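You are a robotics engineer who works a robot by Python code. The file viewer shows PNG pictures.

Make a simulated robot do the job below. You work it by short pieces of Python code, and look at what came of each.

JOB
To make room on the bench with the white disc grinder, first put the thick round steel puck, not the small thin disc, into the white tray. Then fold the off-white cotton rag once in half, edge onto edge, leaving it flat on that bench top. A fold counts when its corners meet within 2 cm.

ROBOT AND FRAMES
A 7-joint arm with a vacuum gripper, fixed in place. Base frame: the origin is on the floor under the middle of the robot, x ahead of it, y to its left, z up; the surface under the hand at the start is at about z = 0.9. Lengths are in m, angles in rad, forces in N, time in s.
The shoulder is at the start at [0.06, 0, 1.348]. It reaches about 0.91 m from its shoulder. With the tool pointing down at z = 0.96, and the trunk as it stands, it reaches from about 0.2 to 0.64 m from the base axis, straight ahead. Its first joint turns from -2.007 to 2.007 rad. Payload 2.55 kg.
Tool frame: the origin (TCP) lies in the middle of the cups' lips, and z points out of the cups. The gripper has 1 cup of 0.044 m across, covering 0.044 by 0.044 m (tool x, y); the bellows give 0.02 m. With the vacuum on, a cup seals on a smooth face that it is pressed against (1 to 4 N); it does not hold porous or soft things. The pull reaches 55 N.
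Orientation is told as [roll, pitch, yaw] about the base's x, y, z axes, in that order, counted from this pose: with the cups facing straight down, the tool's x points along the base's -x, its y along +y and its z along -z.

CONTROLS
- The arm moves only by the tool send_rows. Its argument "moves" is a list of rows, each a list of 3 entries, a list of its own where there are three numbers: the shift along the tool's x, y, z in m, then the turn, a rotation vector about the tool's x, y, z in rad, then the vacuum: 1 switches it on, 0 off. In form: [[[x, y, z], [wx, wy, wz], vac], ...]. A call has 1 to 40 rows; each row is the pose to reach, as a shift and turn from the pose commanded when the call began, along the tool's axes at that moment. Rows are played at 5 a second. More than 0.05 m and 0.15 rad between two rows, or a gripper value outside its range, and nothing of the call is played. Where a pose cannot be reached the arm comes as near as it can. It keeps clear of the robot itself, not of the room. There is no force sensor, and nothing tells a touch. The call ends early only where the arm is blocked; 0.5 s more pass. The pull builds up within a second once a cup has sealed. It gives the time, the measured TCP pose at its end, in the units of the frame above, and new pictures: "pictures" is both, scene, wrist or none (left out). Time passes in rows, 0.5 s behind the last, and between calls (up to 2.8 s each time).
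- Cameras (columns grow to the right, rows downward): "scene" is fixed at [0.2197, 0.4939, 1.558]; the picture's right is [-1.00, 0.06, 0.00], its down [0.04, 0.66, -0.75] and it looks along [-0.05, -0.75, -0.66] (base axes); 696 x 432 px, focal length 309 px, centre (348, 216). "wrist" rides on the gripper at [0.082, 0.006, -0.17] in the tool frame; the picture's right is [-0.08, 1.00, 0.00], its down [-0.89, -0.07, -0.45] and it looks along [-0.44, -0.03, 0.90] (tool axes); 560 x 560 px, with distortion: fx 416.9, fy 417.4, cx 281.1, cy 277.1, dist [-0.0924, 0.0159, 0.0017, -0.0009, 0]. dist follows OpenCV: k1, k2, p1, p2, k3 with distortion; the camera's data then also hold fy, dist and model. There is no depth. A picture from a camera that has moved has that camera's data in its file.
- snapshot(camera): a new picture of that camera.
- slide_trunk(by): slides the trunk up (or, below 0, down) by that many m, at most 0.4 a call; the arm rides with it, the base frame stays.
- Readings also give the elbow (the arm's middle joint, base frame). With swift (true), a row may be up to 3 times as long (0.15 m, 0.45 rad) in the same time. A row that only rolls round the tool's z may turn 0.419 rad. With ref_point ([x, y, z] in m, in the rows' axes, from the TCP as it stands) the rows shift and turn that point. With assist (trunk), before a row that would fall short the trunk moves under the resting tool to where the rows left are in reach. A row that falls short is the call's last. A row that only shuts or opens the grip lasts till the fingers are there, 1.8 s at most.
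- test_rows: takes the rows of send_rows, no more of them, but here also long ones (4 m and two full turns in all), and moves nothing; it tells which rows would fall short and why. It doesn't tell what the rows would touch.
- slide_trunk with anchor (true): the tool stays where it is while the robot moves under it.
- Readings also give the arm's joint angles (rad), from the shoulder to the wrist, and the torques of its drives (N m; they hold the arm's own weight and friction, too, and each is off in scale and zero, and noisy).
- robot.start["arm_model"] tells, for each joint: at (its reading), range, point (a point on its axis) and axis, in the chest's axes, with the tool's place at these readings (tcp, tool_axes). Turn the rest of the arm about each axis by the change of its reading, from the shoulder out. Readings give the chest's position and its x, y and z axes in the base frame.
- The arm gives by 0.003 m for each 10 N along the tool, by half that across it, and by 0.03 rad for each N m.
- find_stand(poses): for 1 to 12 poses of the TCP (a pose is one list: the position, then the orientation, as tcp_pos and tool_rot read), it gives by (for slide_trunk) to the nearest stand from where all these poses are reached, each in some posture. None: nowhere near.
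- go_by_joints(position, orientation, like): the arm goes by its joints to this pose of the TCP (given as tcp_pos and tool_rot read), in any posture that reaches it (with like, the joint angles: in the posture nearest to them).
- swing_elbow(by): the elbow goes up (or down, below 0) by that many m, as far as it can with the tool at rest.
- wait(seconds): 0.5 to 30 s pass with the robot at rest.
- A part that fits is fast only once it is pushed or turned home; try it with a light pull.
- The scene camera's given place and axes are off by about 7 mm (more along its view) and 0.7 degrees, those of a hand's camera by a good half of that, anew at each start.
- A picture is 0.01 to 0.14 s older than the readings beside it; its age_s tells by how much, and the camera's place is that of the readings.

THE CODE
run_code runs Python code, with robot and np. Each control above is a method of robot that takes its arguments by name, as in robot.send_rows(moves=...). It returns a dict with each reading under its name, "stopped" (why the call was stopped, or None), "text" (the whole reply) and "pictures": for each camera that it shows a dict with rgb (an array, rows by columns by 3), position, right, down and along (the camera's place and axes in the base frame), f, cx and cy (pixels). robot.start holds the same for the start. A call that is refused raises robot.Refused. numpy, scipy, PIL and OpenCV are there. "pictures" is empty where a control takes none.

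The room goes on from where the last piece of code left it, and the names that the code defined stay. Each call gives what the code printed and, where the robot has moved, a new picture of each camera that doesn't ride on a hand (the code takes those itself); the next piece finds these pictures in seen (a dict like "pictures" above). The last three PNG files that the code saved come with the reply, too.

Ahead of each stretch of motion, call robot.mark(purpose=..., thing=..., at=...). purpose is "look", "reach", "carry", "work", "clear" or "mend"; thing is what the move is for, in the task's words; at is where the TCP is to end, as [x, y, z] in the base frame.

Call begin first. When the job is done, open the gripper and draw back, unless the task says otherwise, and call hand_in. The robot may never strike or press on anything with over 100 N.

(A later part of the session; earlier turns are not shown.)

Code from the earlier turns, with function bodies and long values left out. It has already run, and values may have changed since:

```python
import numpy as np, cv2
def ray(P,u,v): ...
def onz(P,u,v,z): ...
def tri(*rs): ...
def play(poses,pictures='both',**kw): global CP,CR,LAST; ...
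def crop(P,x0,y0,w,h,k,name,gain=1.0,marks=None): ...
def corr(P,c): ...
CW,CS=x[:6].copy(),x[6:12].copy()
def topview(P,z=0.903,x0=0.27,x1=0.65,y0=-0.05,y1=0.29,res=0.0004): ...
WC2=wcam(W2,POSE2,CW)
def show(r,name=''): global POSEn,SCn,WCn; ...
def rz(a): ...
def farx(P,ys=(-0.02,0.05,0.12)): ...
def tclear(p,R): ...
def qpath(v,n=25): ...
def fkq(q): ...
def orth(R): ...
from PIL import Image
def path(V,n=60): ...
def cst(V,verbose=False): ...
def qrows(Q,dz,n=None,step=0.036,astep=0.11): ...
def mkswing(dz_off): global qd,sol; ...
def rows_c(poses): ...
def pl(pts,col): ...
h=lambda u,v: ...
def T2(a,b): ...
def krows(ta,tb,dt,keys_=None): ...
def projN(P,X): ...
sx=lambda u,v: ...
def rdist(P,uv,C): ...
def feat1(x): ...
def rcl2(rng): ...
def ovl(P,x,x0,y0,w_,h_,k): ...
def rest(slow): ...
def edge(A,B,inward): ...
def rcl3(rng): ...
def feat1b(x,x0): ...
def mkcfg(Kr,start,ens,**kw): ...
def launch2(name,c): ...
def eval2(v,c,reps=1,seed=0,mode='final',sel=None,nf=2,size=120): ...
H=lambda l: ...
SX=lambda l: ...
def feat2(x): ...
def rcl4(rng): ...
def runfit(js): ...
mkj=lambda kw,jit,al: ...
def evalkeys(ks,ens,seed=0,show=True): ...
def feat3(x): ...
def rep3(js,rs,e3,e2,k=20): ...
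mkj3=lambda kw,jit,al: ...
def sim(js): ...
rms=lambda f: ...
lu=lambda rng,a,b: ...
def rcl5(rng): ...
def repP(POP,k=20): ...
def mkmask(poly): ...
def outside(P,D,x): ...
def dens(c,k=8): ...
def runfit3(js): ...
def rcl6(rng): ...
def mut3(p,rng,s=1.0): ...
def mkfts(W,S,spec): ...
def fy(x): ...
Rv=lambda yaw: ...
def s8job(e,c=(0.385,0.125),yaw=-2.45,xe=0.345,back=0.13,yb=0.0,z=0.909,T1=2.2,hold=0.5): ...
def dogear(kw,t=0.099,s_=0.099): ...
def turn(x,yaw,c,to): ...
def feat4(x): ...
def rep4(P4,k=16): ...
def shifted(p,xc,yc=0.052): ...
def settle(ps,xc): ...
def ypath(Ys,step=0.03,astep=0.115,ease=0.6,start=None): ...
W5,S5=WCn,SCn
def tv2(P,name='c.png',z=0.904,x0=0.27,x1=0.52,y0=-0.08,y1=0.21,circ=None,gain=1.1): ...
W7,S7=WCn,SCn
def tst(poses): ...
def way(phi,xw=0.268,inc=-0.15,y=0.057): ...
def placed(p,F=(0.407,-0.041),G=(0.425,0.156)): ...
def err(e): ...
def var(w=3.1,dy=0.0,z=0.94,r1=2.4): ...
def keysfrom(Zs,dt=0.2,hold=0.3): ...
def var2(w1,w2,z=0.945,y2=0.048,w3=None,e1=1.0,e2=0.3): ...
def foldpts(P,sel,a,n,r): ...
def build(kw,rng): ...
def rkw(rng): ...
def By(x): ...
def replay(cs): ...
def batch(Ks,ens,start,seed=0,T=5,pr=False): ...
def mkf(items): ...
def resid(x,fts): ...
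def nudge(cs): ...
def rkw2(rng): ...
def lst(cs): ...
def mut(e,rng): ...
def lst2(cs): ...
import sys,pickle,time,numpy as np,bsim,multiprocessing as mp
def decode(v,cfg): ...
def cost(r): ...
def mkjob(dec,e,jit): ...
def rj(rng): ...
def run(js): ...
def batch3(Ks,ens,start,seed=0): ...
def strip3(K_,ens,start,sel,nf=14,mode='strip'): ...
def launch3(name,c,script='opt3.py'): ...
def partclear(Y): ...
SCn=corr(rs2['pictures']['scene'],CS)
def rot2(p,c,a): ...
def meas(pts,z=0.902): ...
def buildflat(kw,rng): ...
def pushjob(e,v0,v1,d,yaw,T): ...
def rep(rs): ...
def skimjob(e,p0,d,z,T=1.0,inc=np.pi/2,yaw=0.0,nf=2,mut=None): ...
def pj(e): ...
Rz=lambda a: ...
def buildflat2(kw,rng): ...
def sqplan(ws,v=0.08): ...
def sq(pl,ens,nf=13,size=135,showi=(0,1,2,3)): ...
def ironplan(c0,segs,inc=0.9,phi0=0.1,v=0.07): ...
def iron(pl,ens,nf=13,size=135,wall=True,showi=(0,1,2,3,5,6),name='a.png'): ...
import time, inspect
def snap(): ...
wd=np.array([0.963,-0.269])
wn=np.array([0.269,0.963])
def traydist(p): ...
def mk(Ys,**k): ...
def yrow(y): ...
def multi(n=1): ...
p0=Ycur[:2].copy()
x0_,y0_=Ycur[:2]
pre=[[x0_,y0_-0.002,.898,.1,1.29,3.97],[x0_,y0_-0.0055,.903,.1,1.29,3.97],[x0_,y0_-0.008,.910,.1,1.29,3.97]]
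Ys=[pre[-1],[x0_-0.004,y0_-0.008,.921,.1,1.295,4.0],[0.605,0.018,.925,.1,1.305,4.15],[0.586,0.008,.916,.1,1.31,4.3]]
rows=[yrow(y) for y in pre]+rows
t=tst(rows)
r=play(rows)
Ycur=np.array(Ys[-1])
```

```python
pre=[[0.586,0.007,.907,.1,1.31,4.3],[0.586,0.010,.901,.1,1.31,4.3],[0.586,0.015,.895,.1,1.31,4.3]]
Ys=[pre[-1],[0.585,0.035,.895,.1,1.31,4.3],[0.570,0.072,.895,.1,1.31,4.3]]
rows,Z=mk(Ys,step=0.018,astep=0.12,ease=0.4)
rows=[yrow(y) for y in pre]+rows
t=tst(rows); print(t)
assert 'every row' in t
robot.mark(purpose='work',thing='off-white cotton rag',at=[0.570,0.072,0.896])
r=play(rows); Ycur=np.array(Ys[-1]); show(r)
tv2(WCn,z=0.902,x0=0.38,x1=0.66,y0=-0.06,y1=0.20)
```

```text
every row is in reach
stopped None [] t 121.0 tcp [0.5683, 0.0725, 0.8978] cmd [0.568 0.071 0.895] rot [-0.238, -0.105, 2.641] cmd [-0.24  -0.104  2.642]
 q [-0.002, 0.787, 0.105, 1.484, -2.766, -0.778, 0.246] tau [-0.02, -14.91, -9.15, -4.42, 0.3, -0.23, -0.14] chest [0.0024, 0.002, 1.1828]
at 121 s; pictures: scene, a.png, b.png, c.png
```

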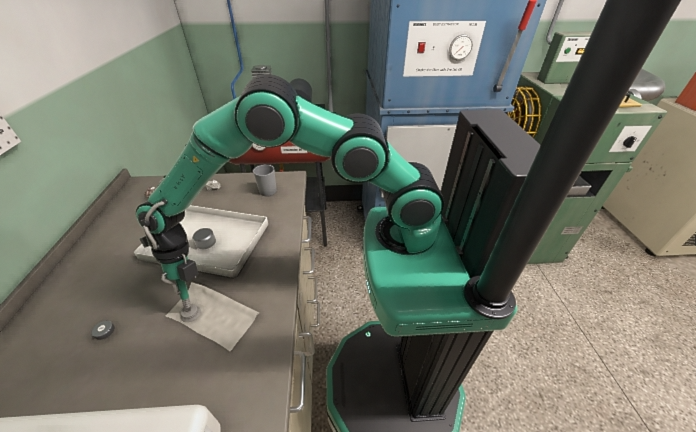

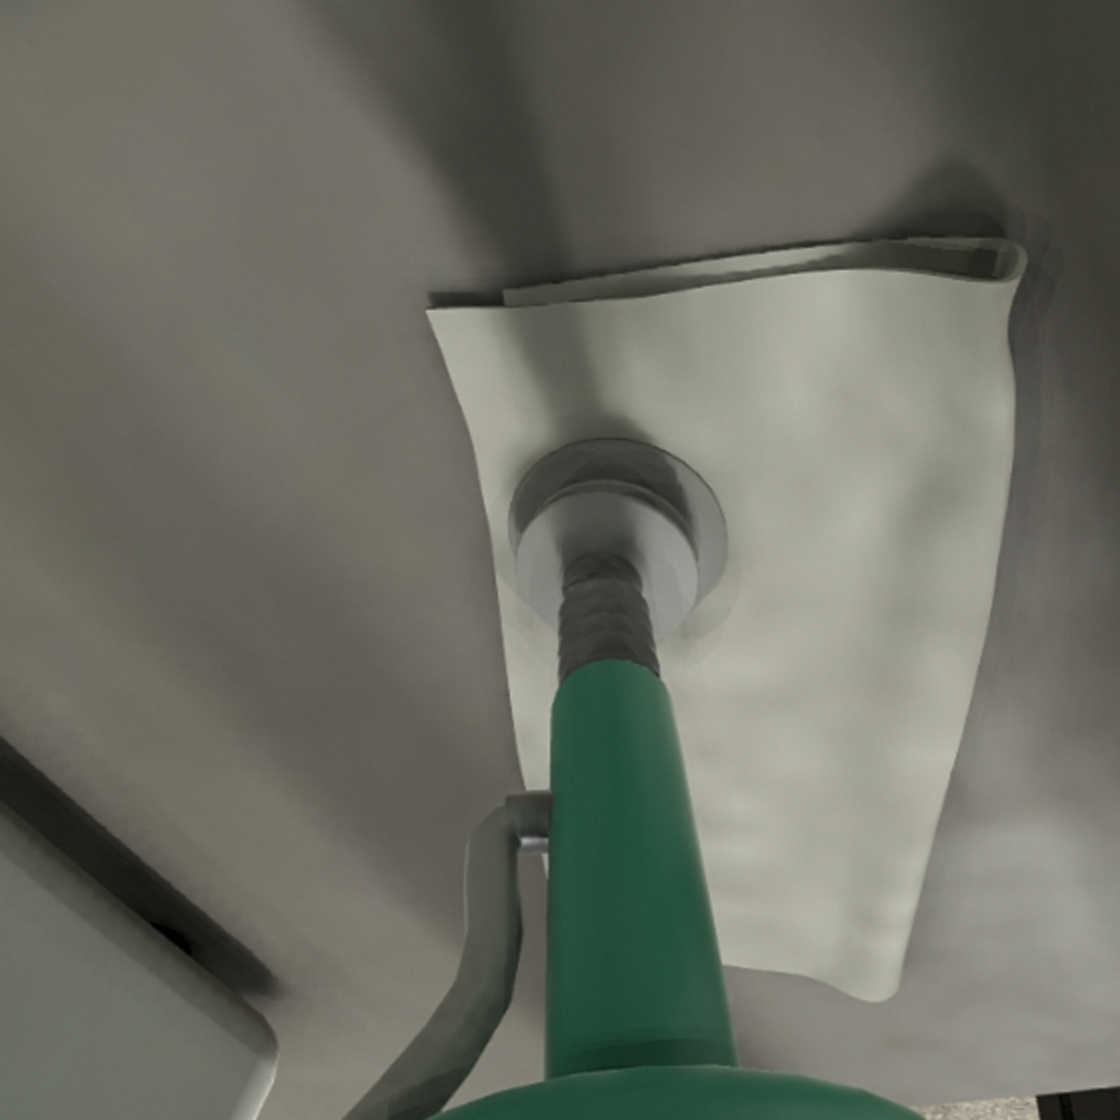

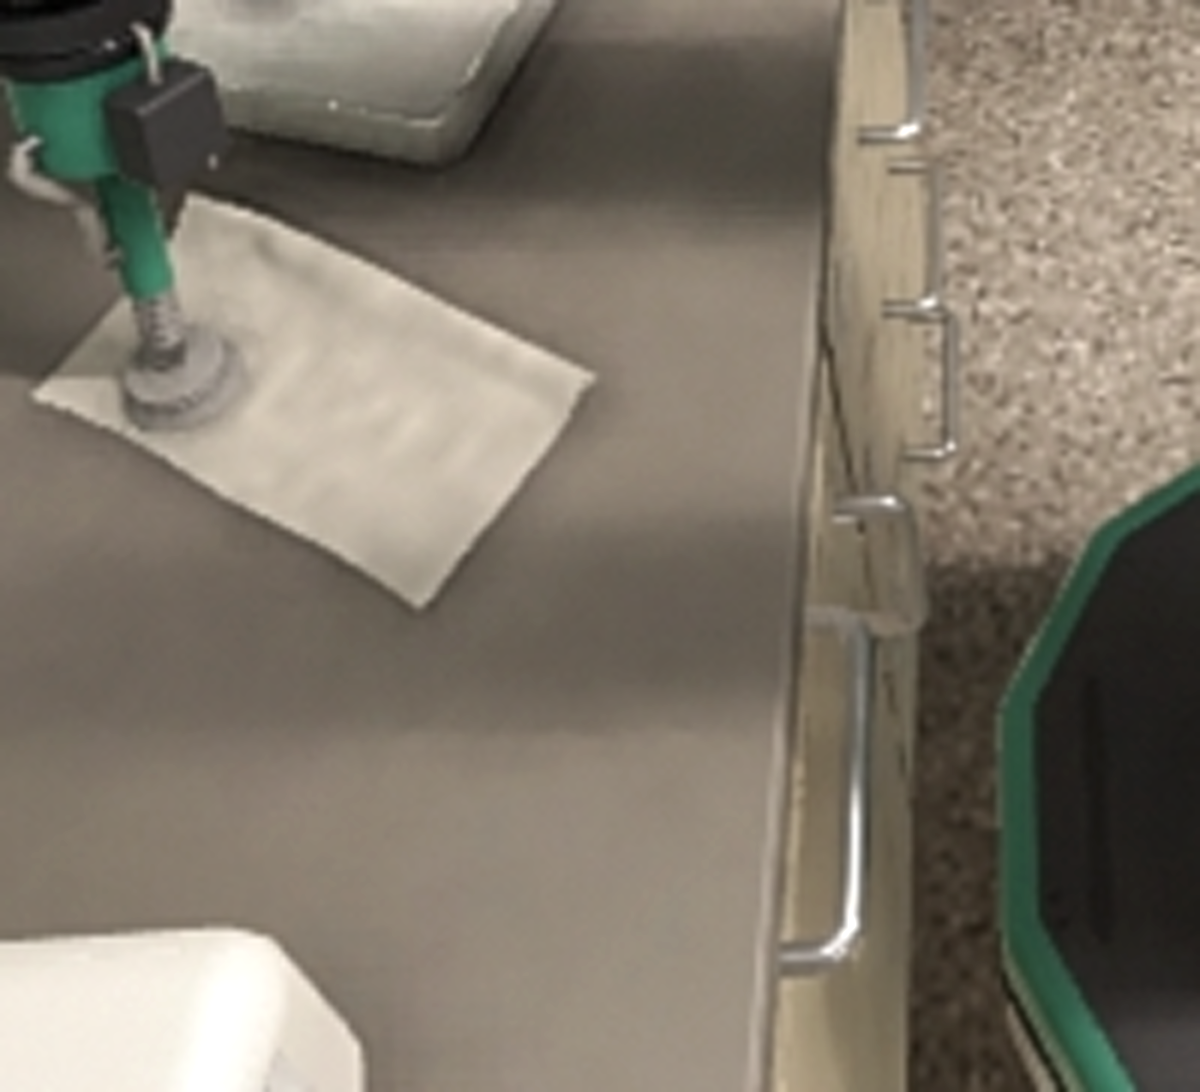

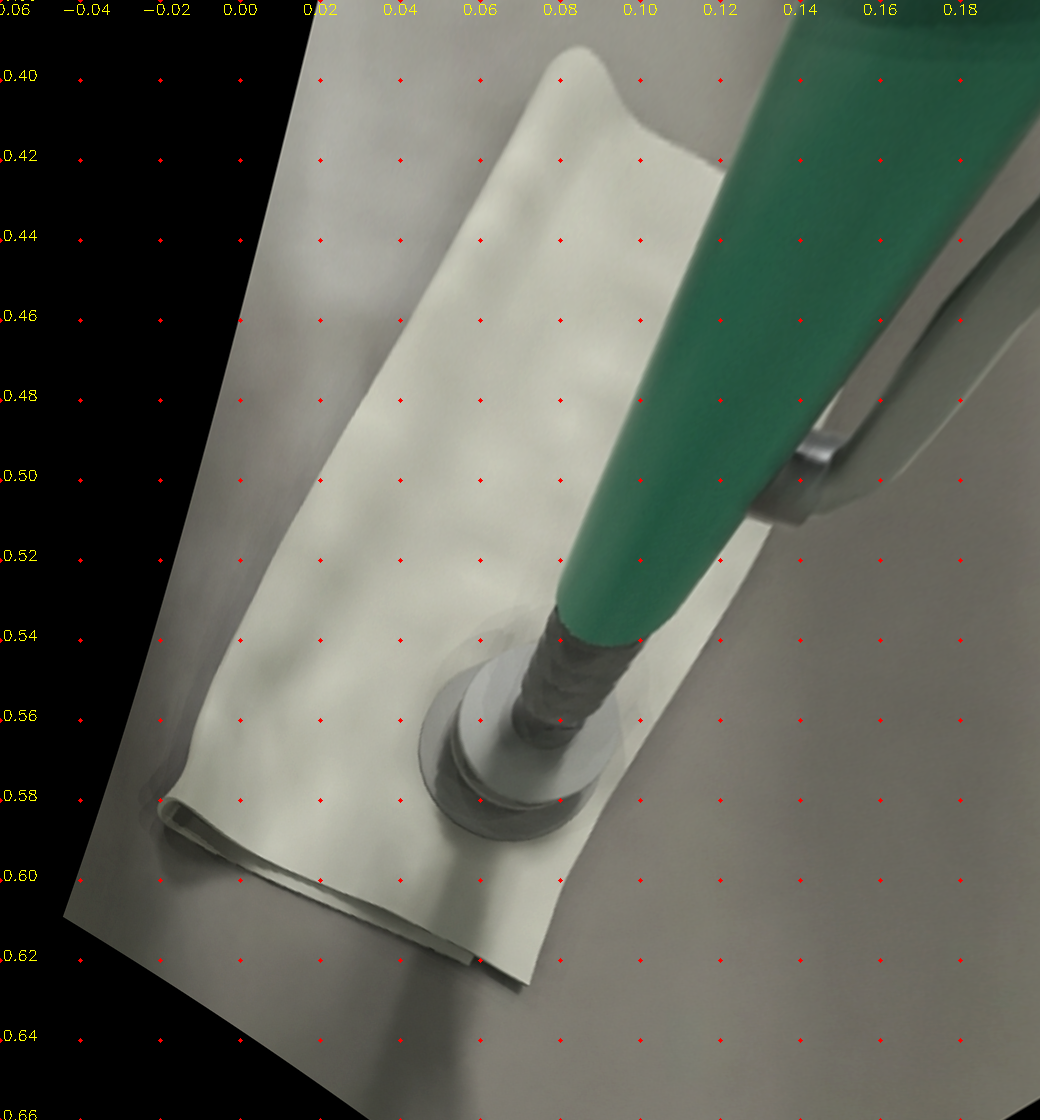

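```python
pn=meas(dict(F=(503,290),C=(426,310),b1=(700,258),b2=(860,241),Aout=(1027,262)))
for n,uv in dict(C=(31,397),P=(597,376),T=(420,609),A=(188,192)).items(): print(n,onz(SCn,*sx(*uv),0.902)[:2].round(4))
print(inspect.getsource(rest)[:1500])
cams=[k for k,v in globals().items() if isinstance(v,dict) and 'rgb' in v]
print([(k,globals()[k]['rgb'].shape[0]) for k in cams])
S0=corr(robot.start['pictures']['scene'],CS)
tv=topview(S0,z=0.902,x0=0.30,x1=0.70,y0=-0.08,y1=0.32,res=0.0004)
Image.fromarray(np.clip(tv*1.1,0,255).astype(np.uint8)).save('a.png')
```

```text
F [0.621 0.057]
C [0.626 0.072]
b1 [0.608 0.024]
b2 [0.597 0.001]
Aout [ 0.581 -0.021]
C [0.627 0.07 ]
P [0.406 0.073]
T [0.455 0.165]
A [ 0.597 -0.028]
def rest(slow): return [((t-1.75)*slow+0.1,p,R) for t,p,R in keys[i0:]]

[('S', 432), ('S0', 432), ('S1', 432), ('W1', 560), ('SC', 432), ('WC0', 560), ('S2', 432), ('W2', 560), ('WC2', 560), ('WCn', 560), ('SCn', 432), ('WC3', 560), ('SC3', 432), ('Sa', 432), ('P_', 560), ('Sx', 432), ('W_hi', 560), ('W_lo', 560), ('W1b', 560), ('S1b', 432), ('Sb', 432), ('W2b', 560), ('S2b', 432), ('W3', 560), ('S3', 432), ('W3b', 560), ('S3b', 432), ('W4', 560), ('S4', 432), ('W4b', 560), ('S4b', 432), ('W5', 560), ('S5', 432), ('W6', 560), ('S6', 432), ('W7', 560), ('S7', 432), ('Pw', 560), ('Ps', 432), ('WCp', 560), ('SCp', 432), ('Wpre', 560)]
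at 121 s; pictures: a.png
```

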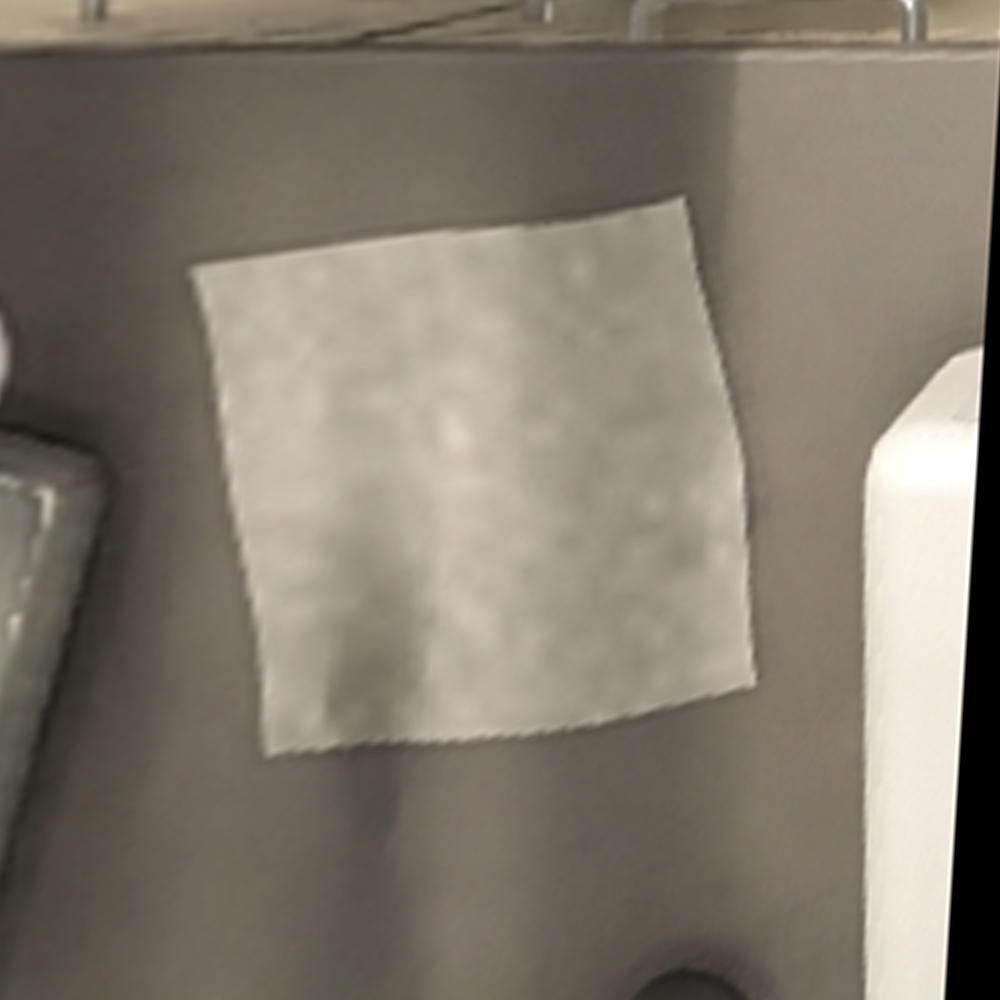

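```python
W8,S8=WCn,SCn
names=['W1','WC0','W2','WC2','WC3','P_','W_hi','W_lo','W1b','W2b','W3','W3b','W4','W4b','W5','W6','W7','Pw','WCp','Wpre']
im=Image.new('RGB',(5*300,4*300))
from PIL import ImageDraw
for i,n in enumerate(names):
    t_=Image.fromarray(np.asarray(globals()[n]['rgb']).astype(np.uint8)).resize((300,300)); ImageDraw.Draw(t_).text((5,5),n,fill=(255,255,0)); im.paste(t_,((i%5)*300,(i//5)*300))
im.save('a.png')
```

```text
at 121 s; pictures: a.png
```

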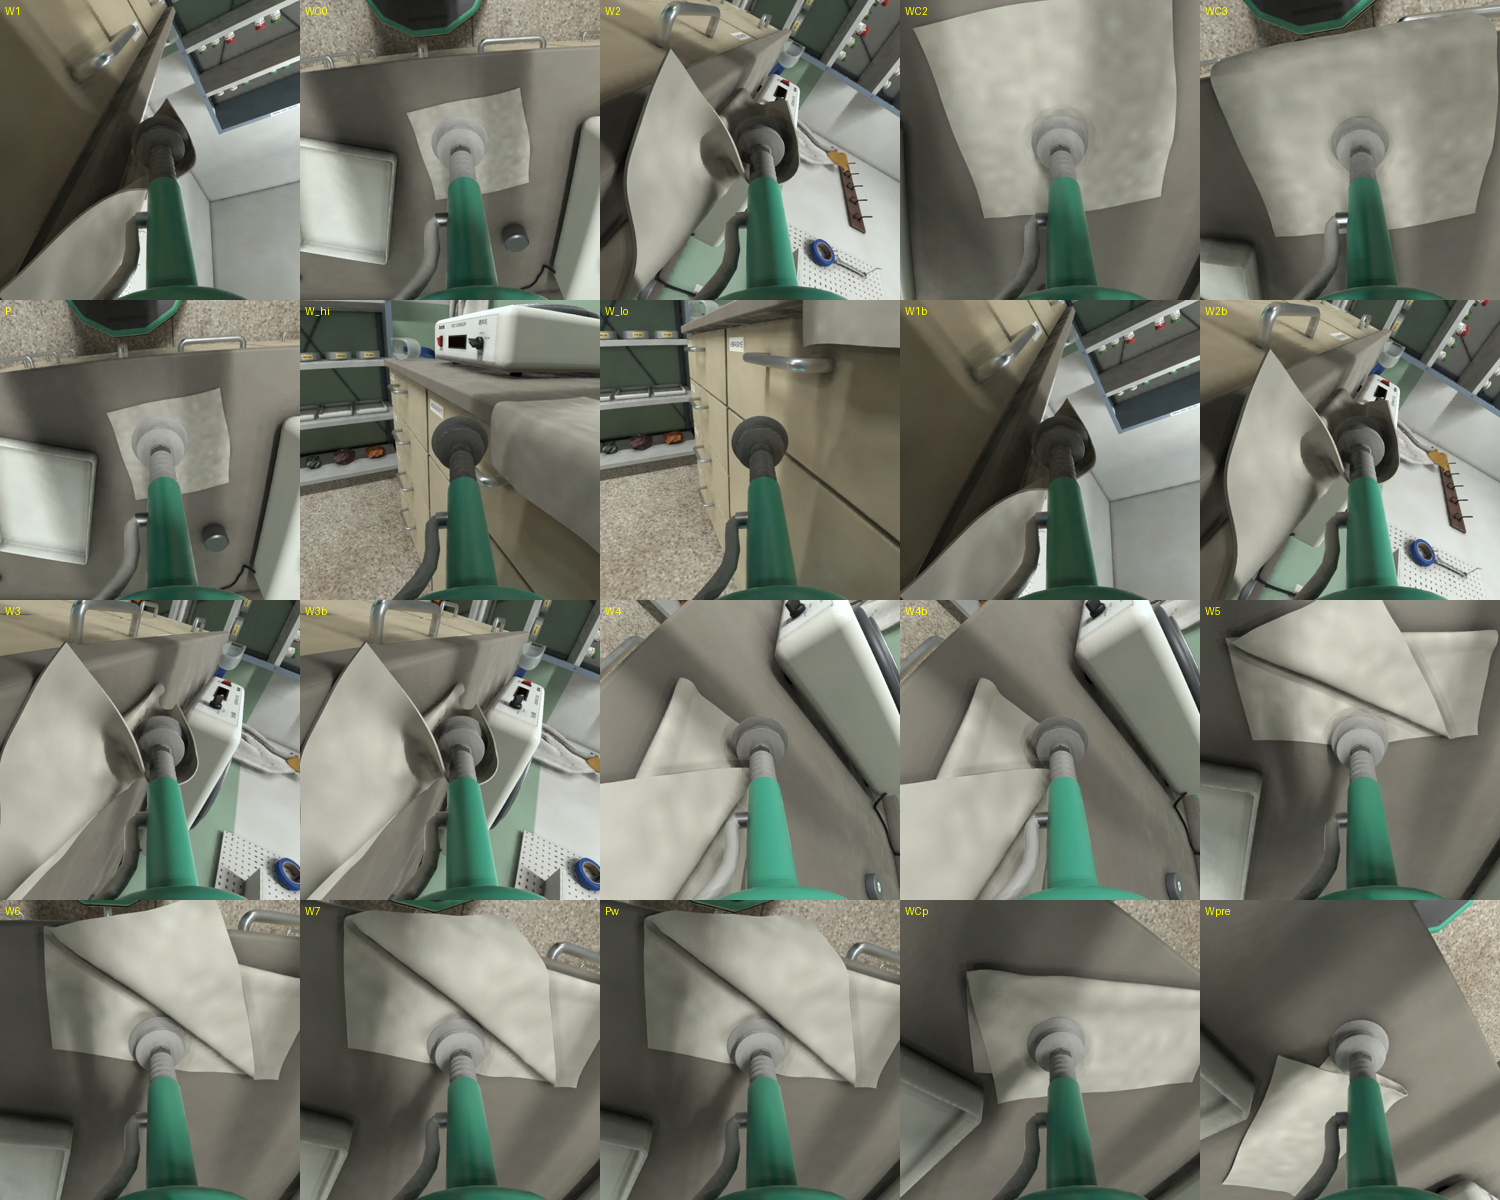

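```python
def tvs(P,name,x0,x1,y0,y1,z=0.902):
    tv2(P,name=name,z=z,x0=x0,x1=x1,y0=y0,y1=y1)
tvs(WC2,'a.png',0.36,0.63,-0.03,0.25)
tvs(W5,'b.png',0.28,0.55,-0.05,0.27)
tvs(W7,'c.png',0.28,0.55,-0.05,0.27)
```

```text
at 121 s; pictures: a.png, b.png, c.png
```

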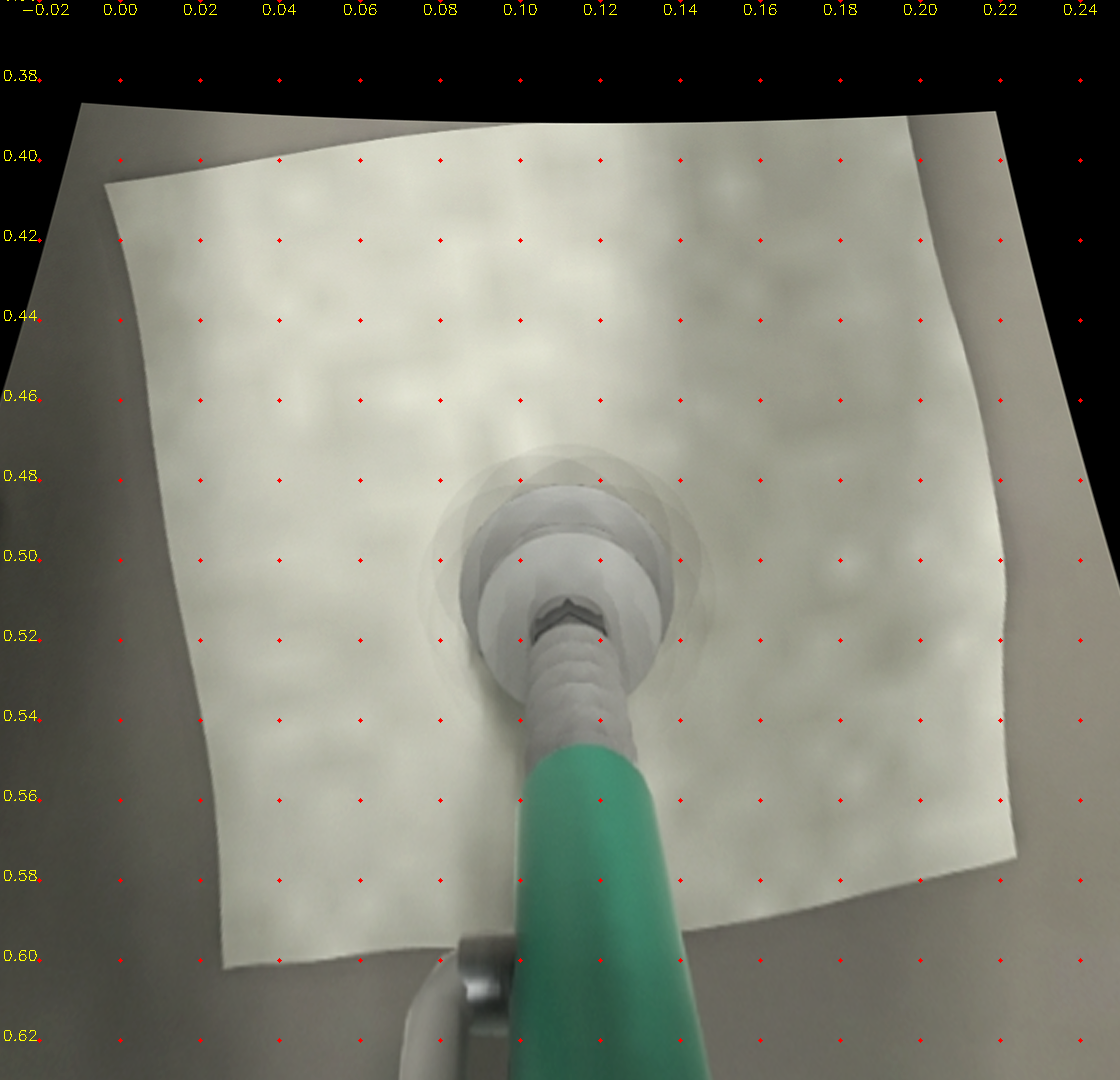

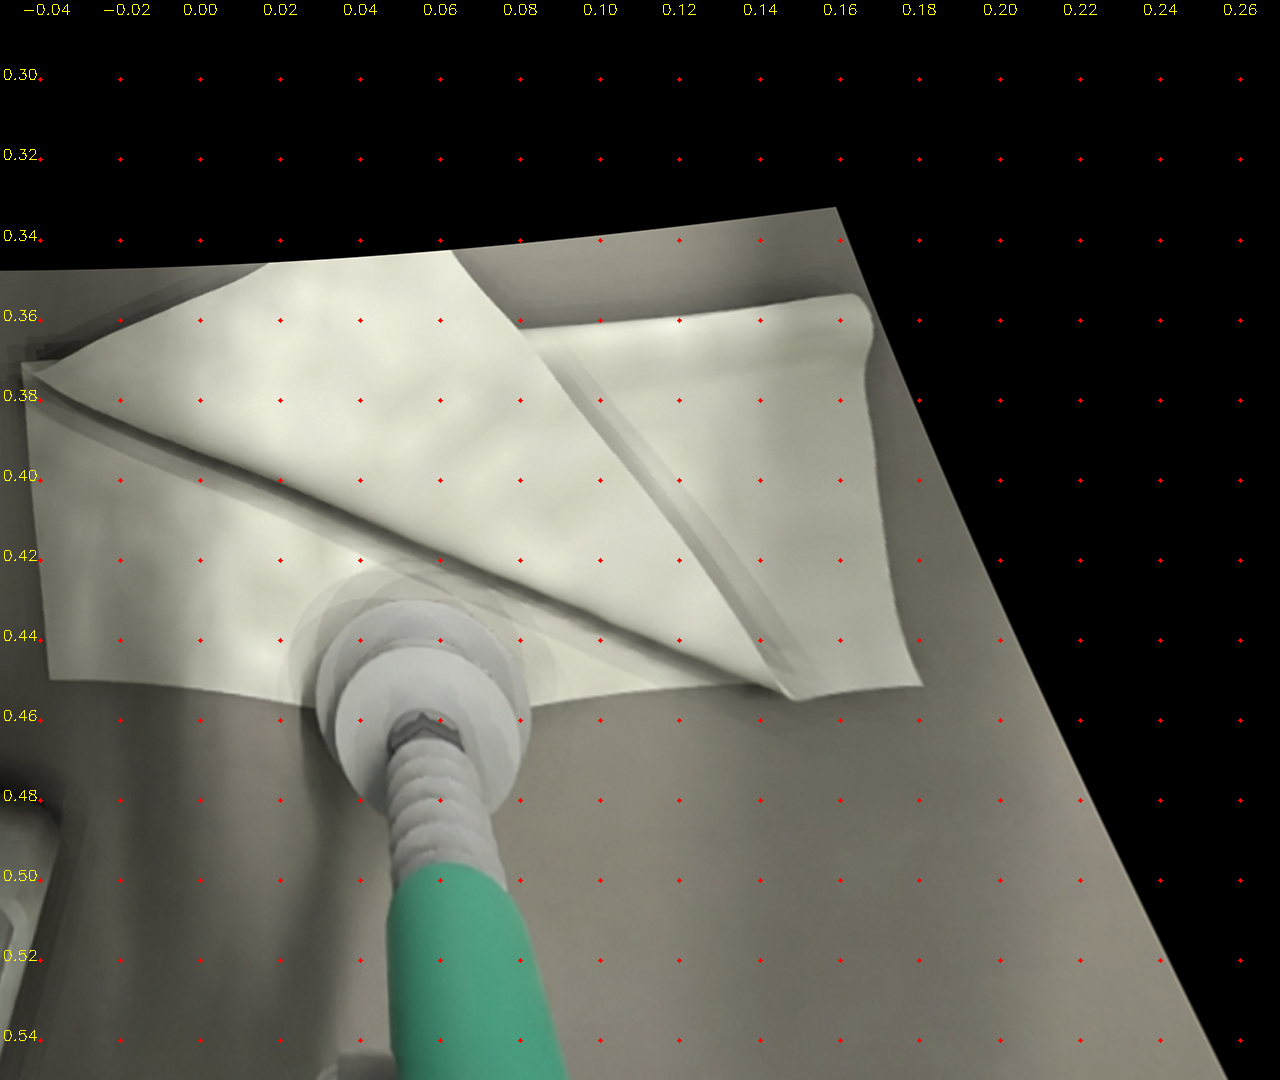

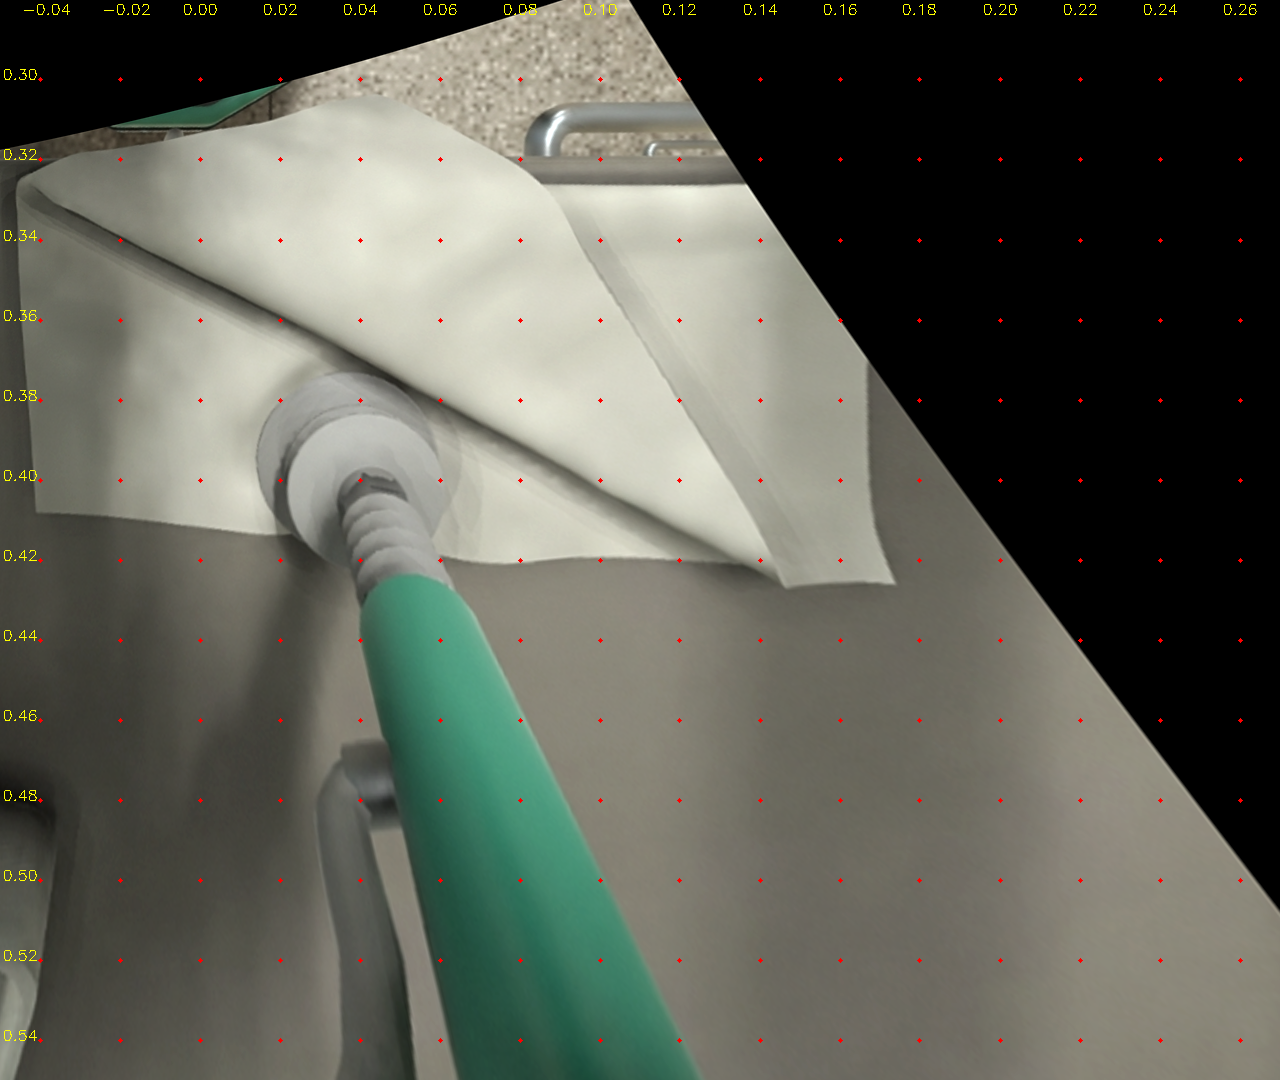

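```python
pre=[[0.570,0.070,.901,.1,1.31,4.3],[0.570,0.067,.910,.1,1.31,4.3]]
Ys=[pre[-1],[0.564,0.066,.924,.1,1.315,4.15],[0.525,0.055,.938,.1,1.34,3.5],[0.487,0.042,.926,.1,1.37,2.85]]
rows,Z=mk(Ys,step=0.022,astep=0.14,ease=0.4)
rows=[yrow(y) for y in pre]+rows
t=tst(rows); print(len(rows),t)
assert 'every row' in t
robot.mark(purpose='look',thing='off-white cotton rag',at=[0.487,0.042,0.926])
r=play(rows); Ycur=np.array(Ys[-1]); show(r); W9,S9=WCn,SCn
tv2(WCn,z=0.903,x0=0.38,x1=0.66,y0=-0.06,y1=0.20,circ=np.array(r['tcp_pos'][:2]))
```

```text
14 every row is in reach
stopped None [] t 124.2 tcp [0.4862, 0.0429, 0.9276] cmd [0.484 0.041 0.926] rot [0.056, -0.196, 1.179] cmd [ 0.058 -0.192  1.174]
 q [0.031, 0.496, 0.15, 1.84, -2.81, -0.667, 1.663] tau [-0.3, -13.43, -8.91, -4.11, 0.11, -0.18, -0.05] chest [0.002, 0.0019, 1.1828]
at 124 s; pictures: scene, a.png, b.png, c.png
```

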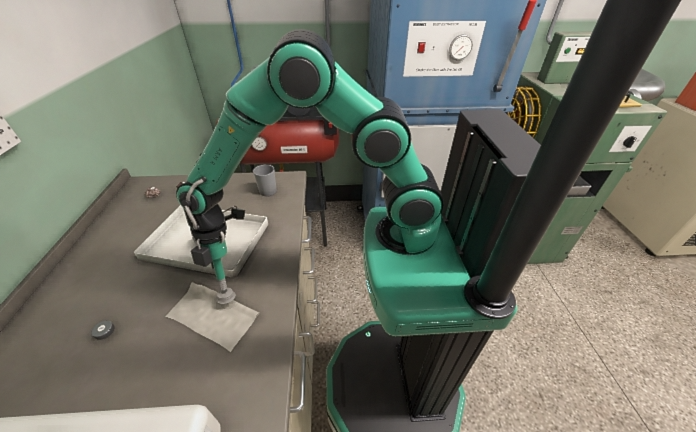

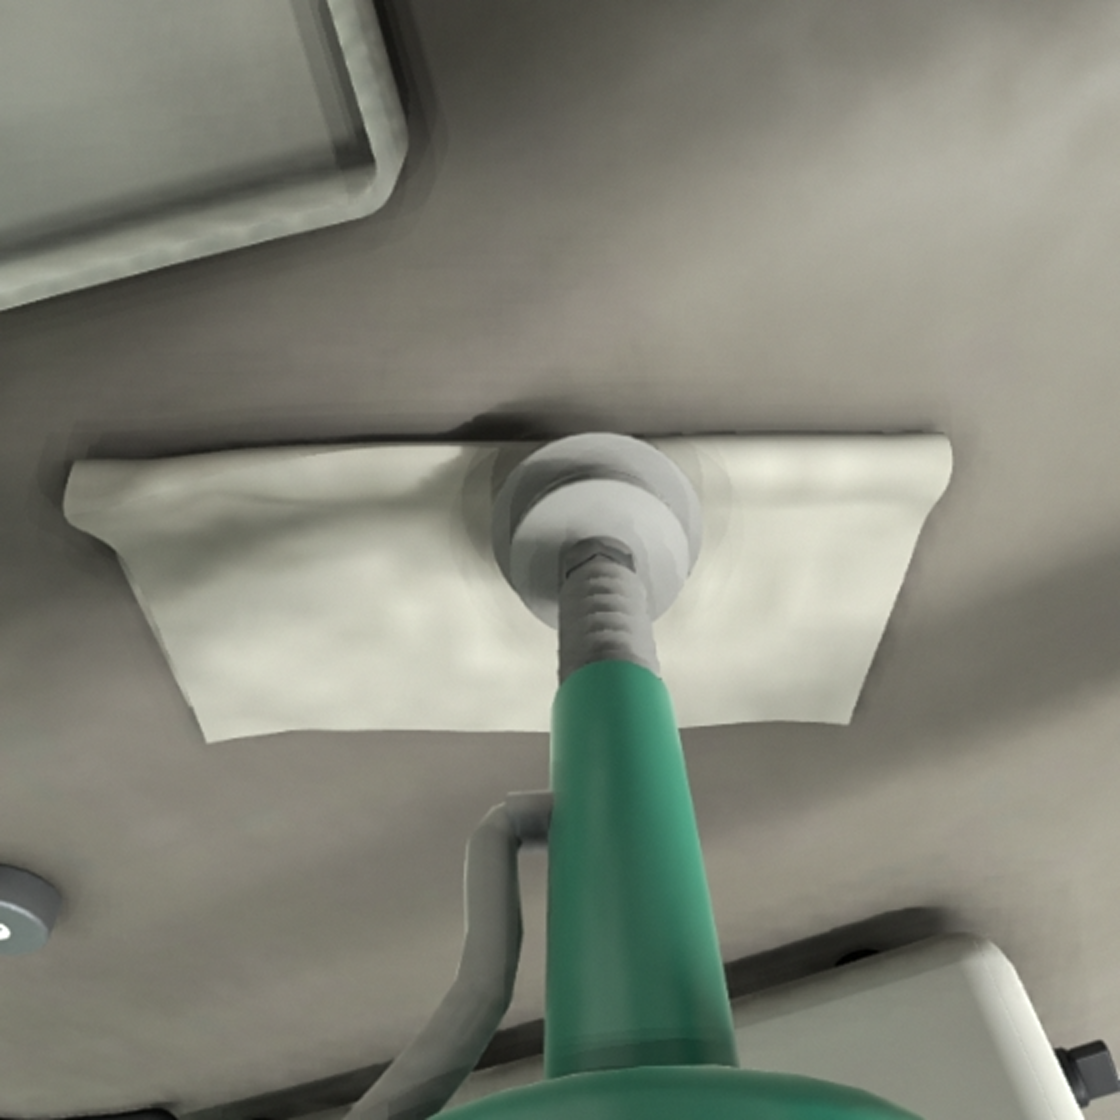

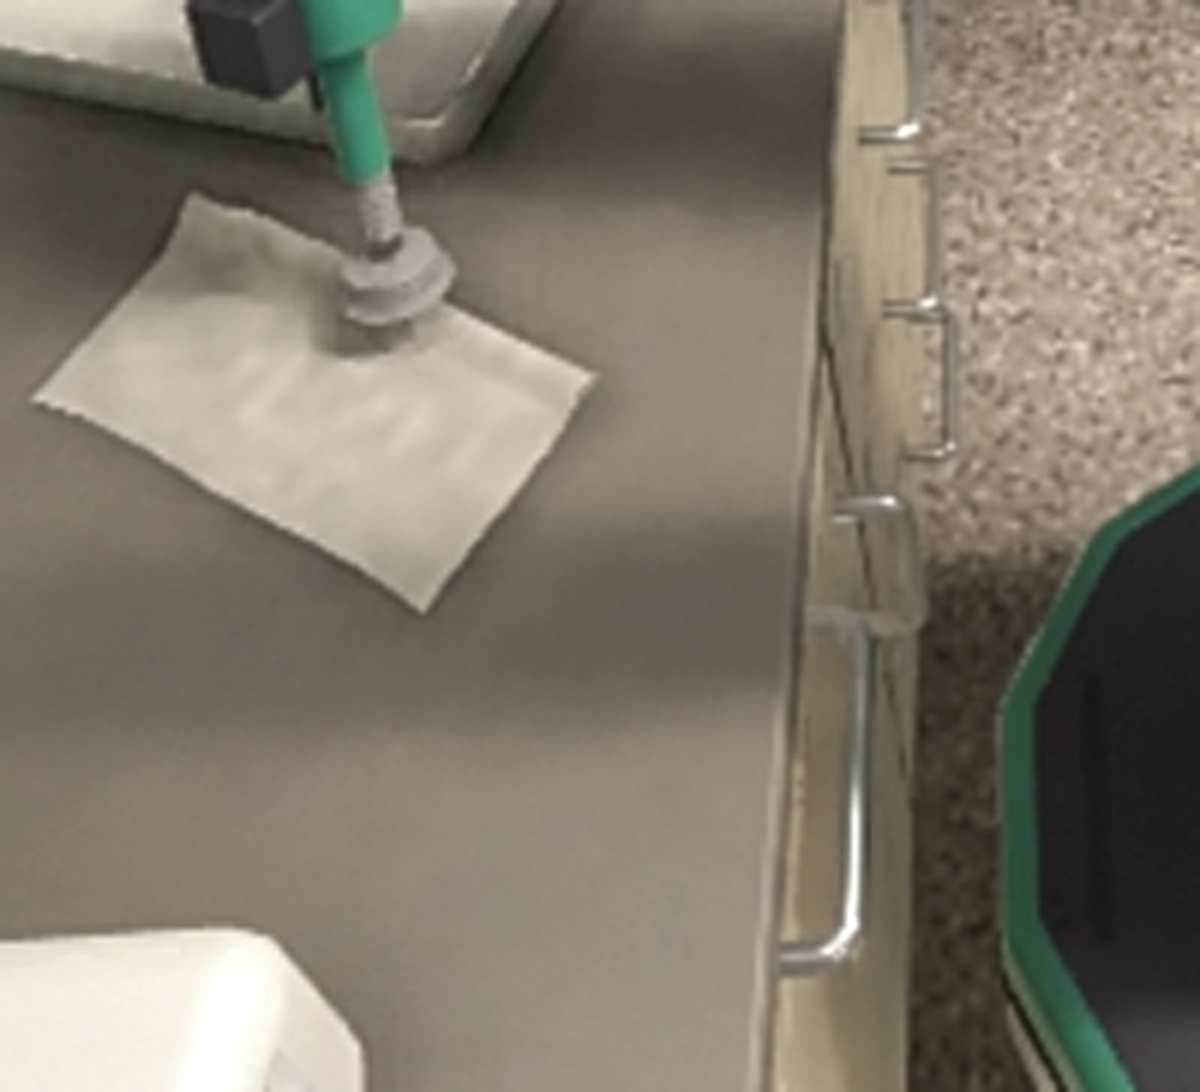

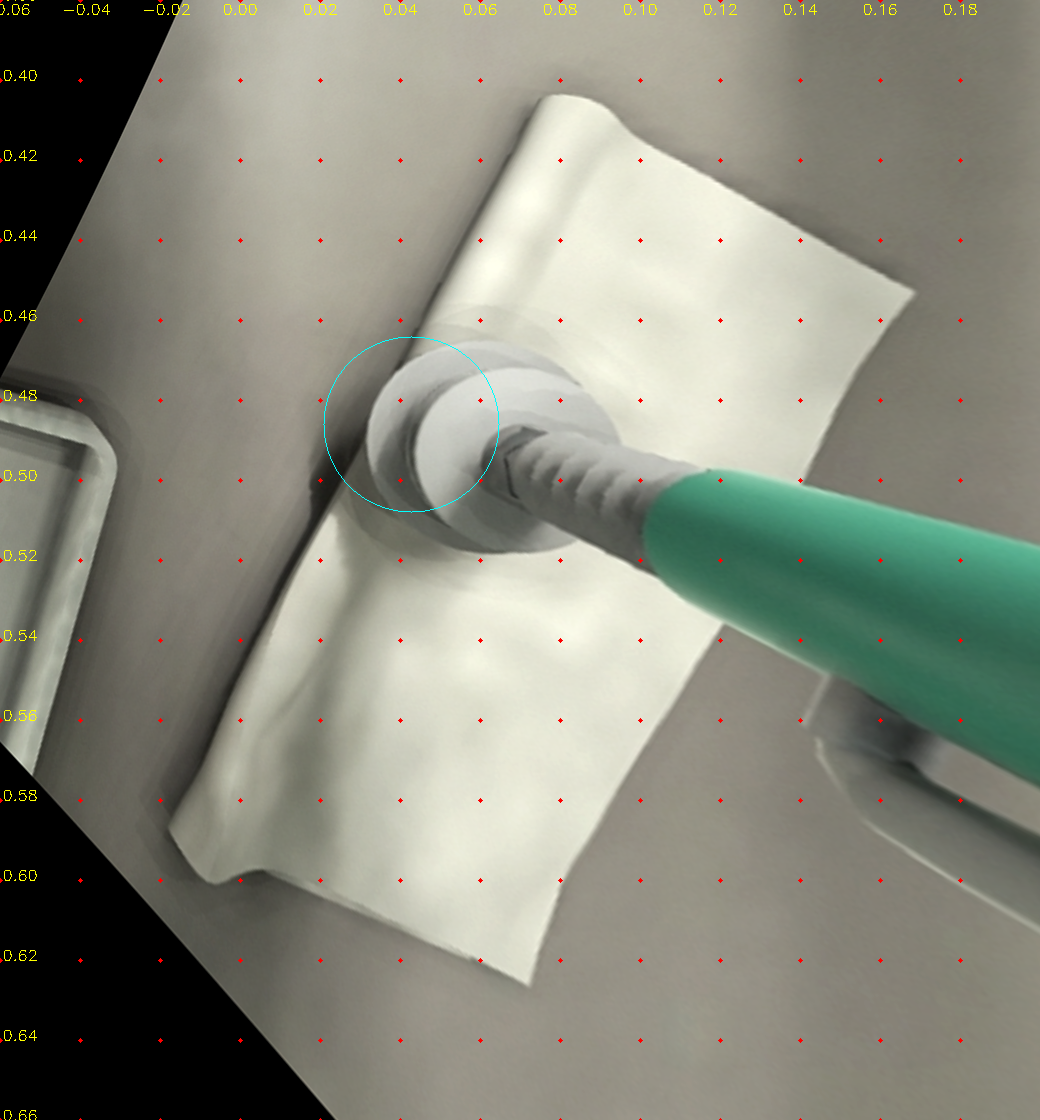

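```python
print(WCn['position'])
C9=tri(ray(WCn,*h(207,743)),ray(SCn,*sx(31,401))); T9=tri(ray(WCn,*h(850,724)),ray(SCn,*sx(423,613)))
print('C',C9,'T',T9)
print('Acrest',tri(ray(WCn,*h(64,505)),ray(SCn,*sx(193,192))))
print('Pcrest',tri(ray(WCn,*h(952,460)),ray(SCn,*sx(597,376))))
m=meas(dict(C=(207,743),T=(850,724),F=(189,703),n1=(125,565),f1=(920,535),f2=(885,630)),z=0.903)
for z in (0.904,0.907):
    print(z); meas(dict(A=(76,461),a2=(250,447),a3=(450,441),p2=(750,435),P=(942,433)),z=z)
crop(WCn,15,205,120,180,6,'a.png',1.0); crop(WCn,390,200,110,180,6,'c.png',1.0)
```

```text
[ 0.456 -0.059  1.071]
C (array([0.626, 0.072, 0.903]), [np.float64(0.0002), np.float64(0.0002)]) T (array([0.452, 0.167, 0.904]), [np.float64(0.0002), np.float64(0.0002)])
Acrest (array([ 0.585, -0.015,  0.918]), [np.float64(0.0003), np.float64(0.0003)])
Pcrest (array([0.405, 0.078, 0.909]), [np.float64(0.0012), np.float64(0.0012)])
C [0.626 0.072]
T [0.452 0.169]
F [0.619 0.056]
n1 [0.598 0.01 ]
f1 [0.416 0.104]
f2 [0.433 0.133]
0.904
A [ 0.586 -0.018]
a2 [ 0.549 -0.001]
a3 [0.509 0.019]
p2 [0.448 0.052]
P [0.405 0.074]
0.907
A [ 0.584 -0.019]
a2 [ 0.548 -0.002]
a3 [0.508 0.018]
p2 [0.448 0.05 ]
P [0.406 0.072]
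at 124 s; pictures: a.png, c.png
```

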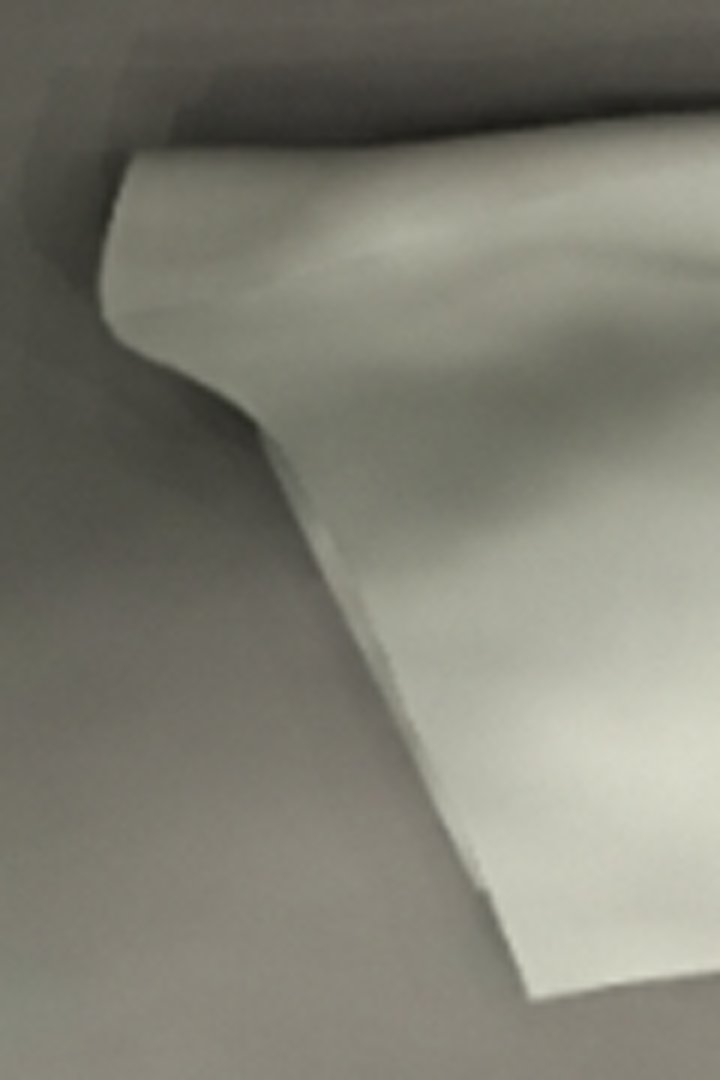

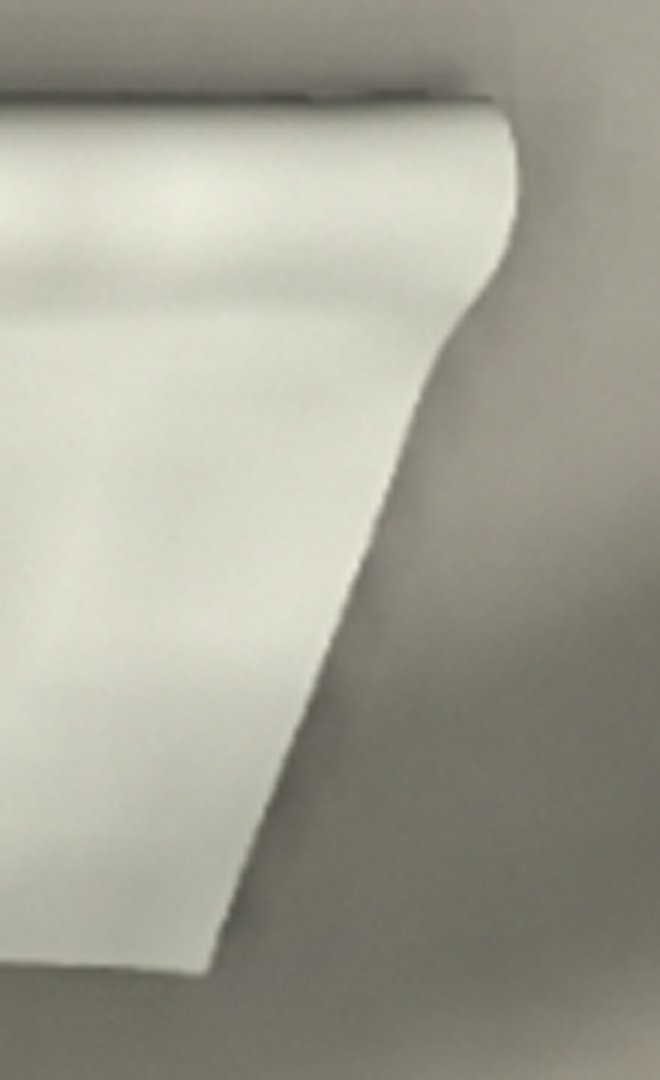

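```python
eu9=np.array([0.459,0.888]); ev9=np.array([-0.888,0.459]); A9=np.array([0.585,-0.0185])
outl=np.array([[0.585,-0.0185],[0.5485,-0.0015],[0.5085,0.0185],[0.448,0.051],[0.4055,0.073]])
ou=(outl-A9)@eu9; ov=(outl-A9)@ev9; print(ou.round(4),ov.round(3))
g=cv2.GaussianBlur(S8['rgb'].astype(float).mean(2),(0,0),0.4)
for u in range(196,258,5):
    col=g[275:320,u]; d=np.diff(col); i=int(np.argmax(d)); w_=np.clip(d[i-1:i+2],0,None); v=275+0.5+(w_@np.arange(i-1,i+2))/w_.sum()
    out=[]
    for z in np.arange(0.903,0.925,0.0005):
        p=onz(S8,u,v,z)[:2]; out.append((abs((p-A9)@eu9-np.interp((p-A9)@ev9,ov,ou)-0.003),z,(p-A9)@ev9))
    print(u,round(v,1),np.round(min(out),4))
```

```text
[ 0.    -0.002 -0.002 -0.001 -0.001] [0.    0.04  0.085 0.154 0.201]
196 283.1 [0.    0.917 0.014]
201 284.3 [0.    0.921 0.031]
206 286.4 [0.    0.921 0.047]
211 288.6 [0.    0.92  0.062]
216 291.2 [0.    0.917 0.077]
221 293.4 [0.    0.917 0.092]
226 295.9 [0.    0.916 0.108]
231 298.4 [0.    0.915 0.123]
236 301.1 [0.    0.913 0.138]
241 303.5 [0.    0.912 0.153]
246 306.0 [0.    0.911 0.167]
251 308.3 [0.    0.91  0.182]
256 310.6 [0.    0.909 0.196]
at 124 s; pictures: none, as the robot has not moved
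```

```python
Ys=[[0.4862,0.0385,0.9175],[0.4852,0.0365,0.9135],[0.4835,0.0332,0.910],[0.4815,0.0293,0.9075],[0.4798,0.026,0.9065]]
Ys=[y+[.1,1.37,2.85] for y in Ys]
rows=[yrow(y) for y in Ys]
t=tst(rows); print(t)
assert 'every row' in t
robot.mark(purpose='work',thing='off-white cotton rag',at=[0.480,0.026,0.907])
r=play(rows); Ycur=np.array(Ys[-1]); show(r); W10,S10=WCn,SCn
tv2(WCn,z=0.903,x0=0.38,x1=0.66,y0=-0.06,y1=0.20)
```

```text
every row is in reach
stopped None [] t 125.7 tcp [0.4792, 0.0267, 0.9087] cmd [0.477 0.025 0.906] rot [0.058, -0.194, 1.179] cmd [ 0.058 -0.192  1.174]
 q [0.072, 0.518, 0.176, 1.847, -2.787, -0.623, 1.595] tau [-0.54, -13.54, -8.46, -4.1, 0.09, -0.09, -0.05] chest [0.002, 0.0019, 1.1828]
at 126 s; pictures: scene, a.png, b.png, c.png
```

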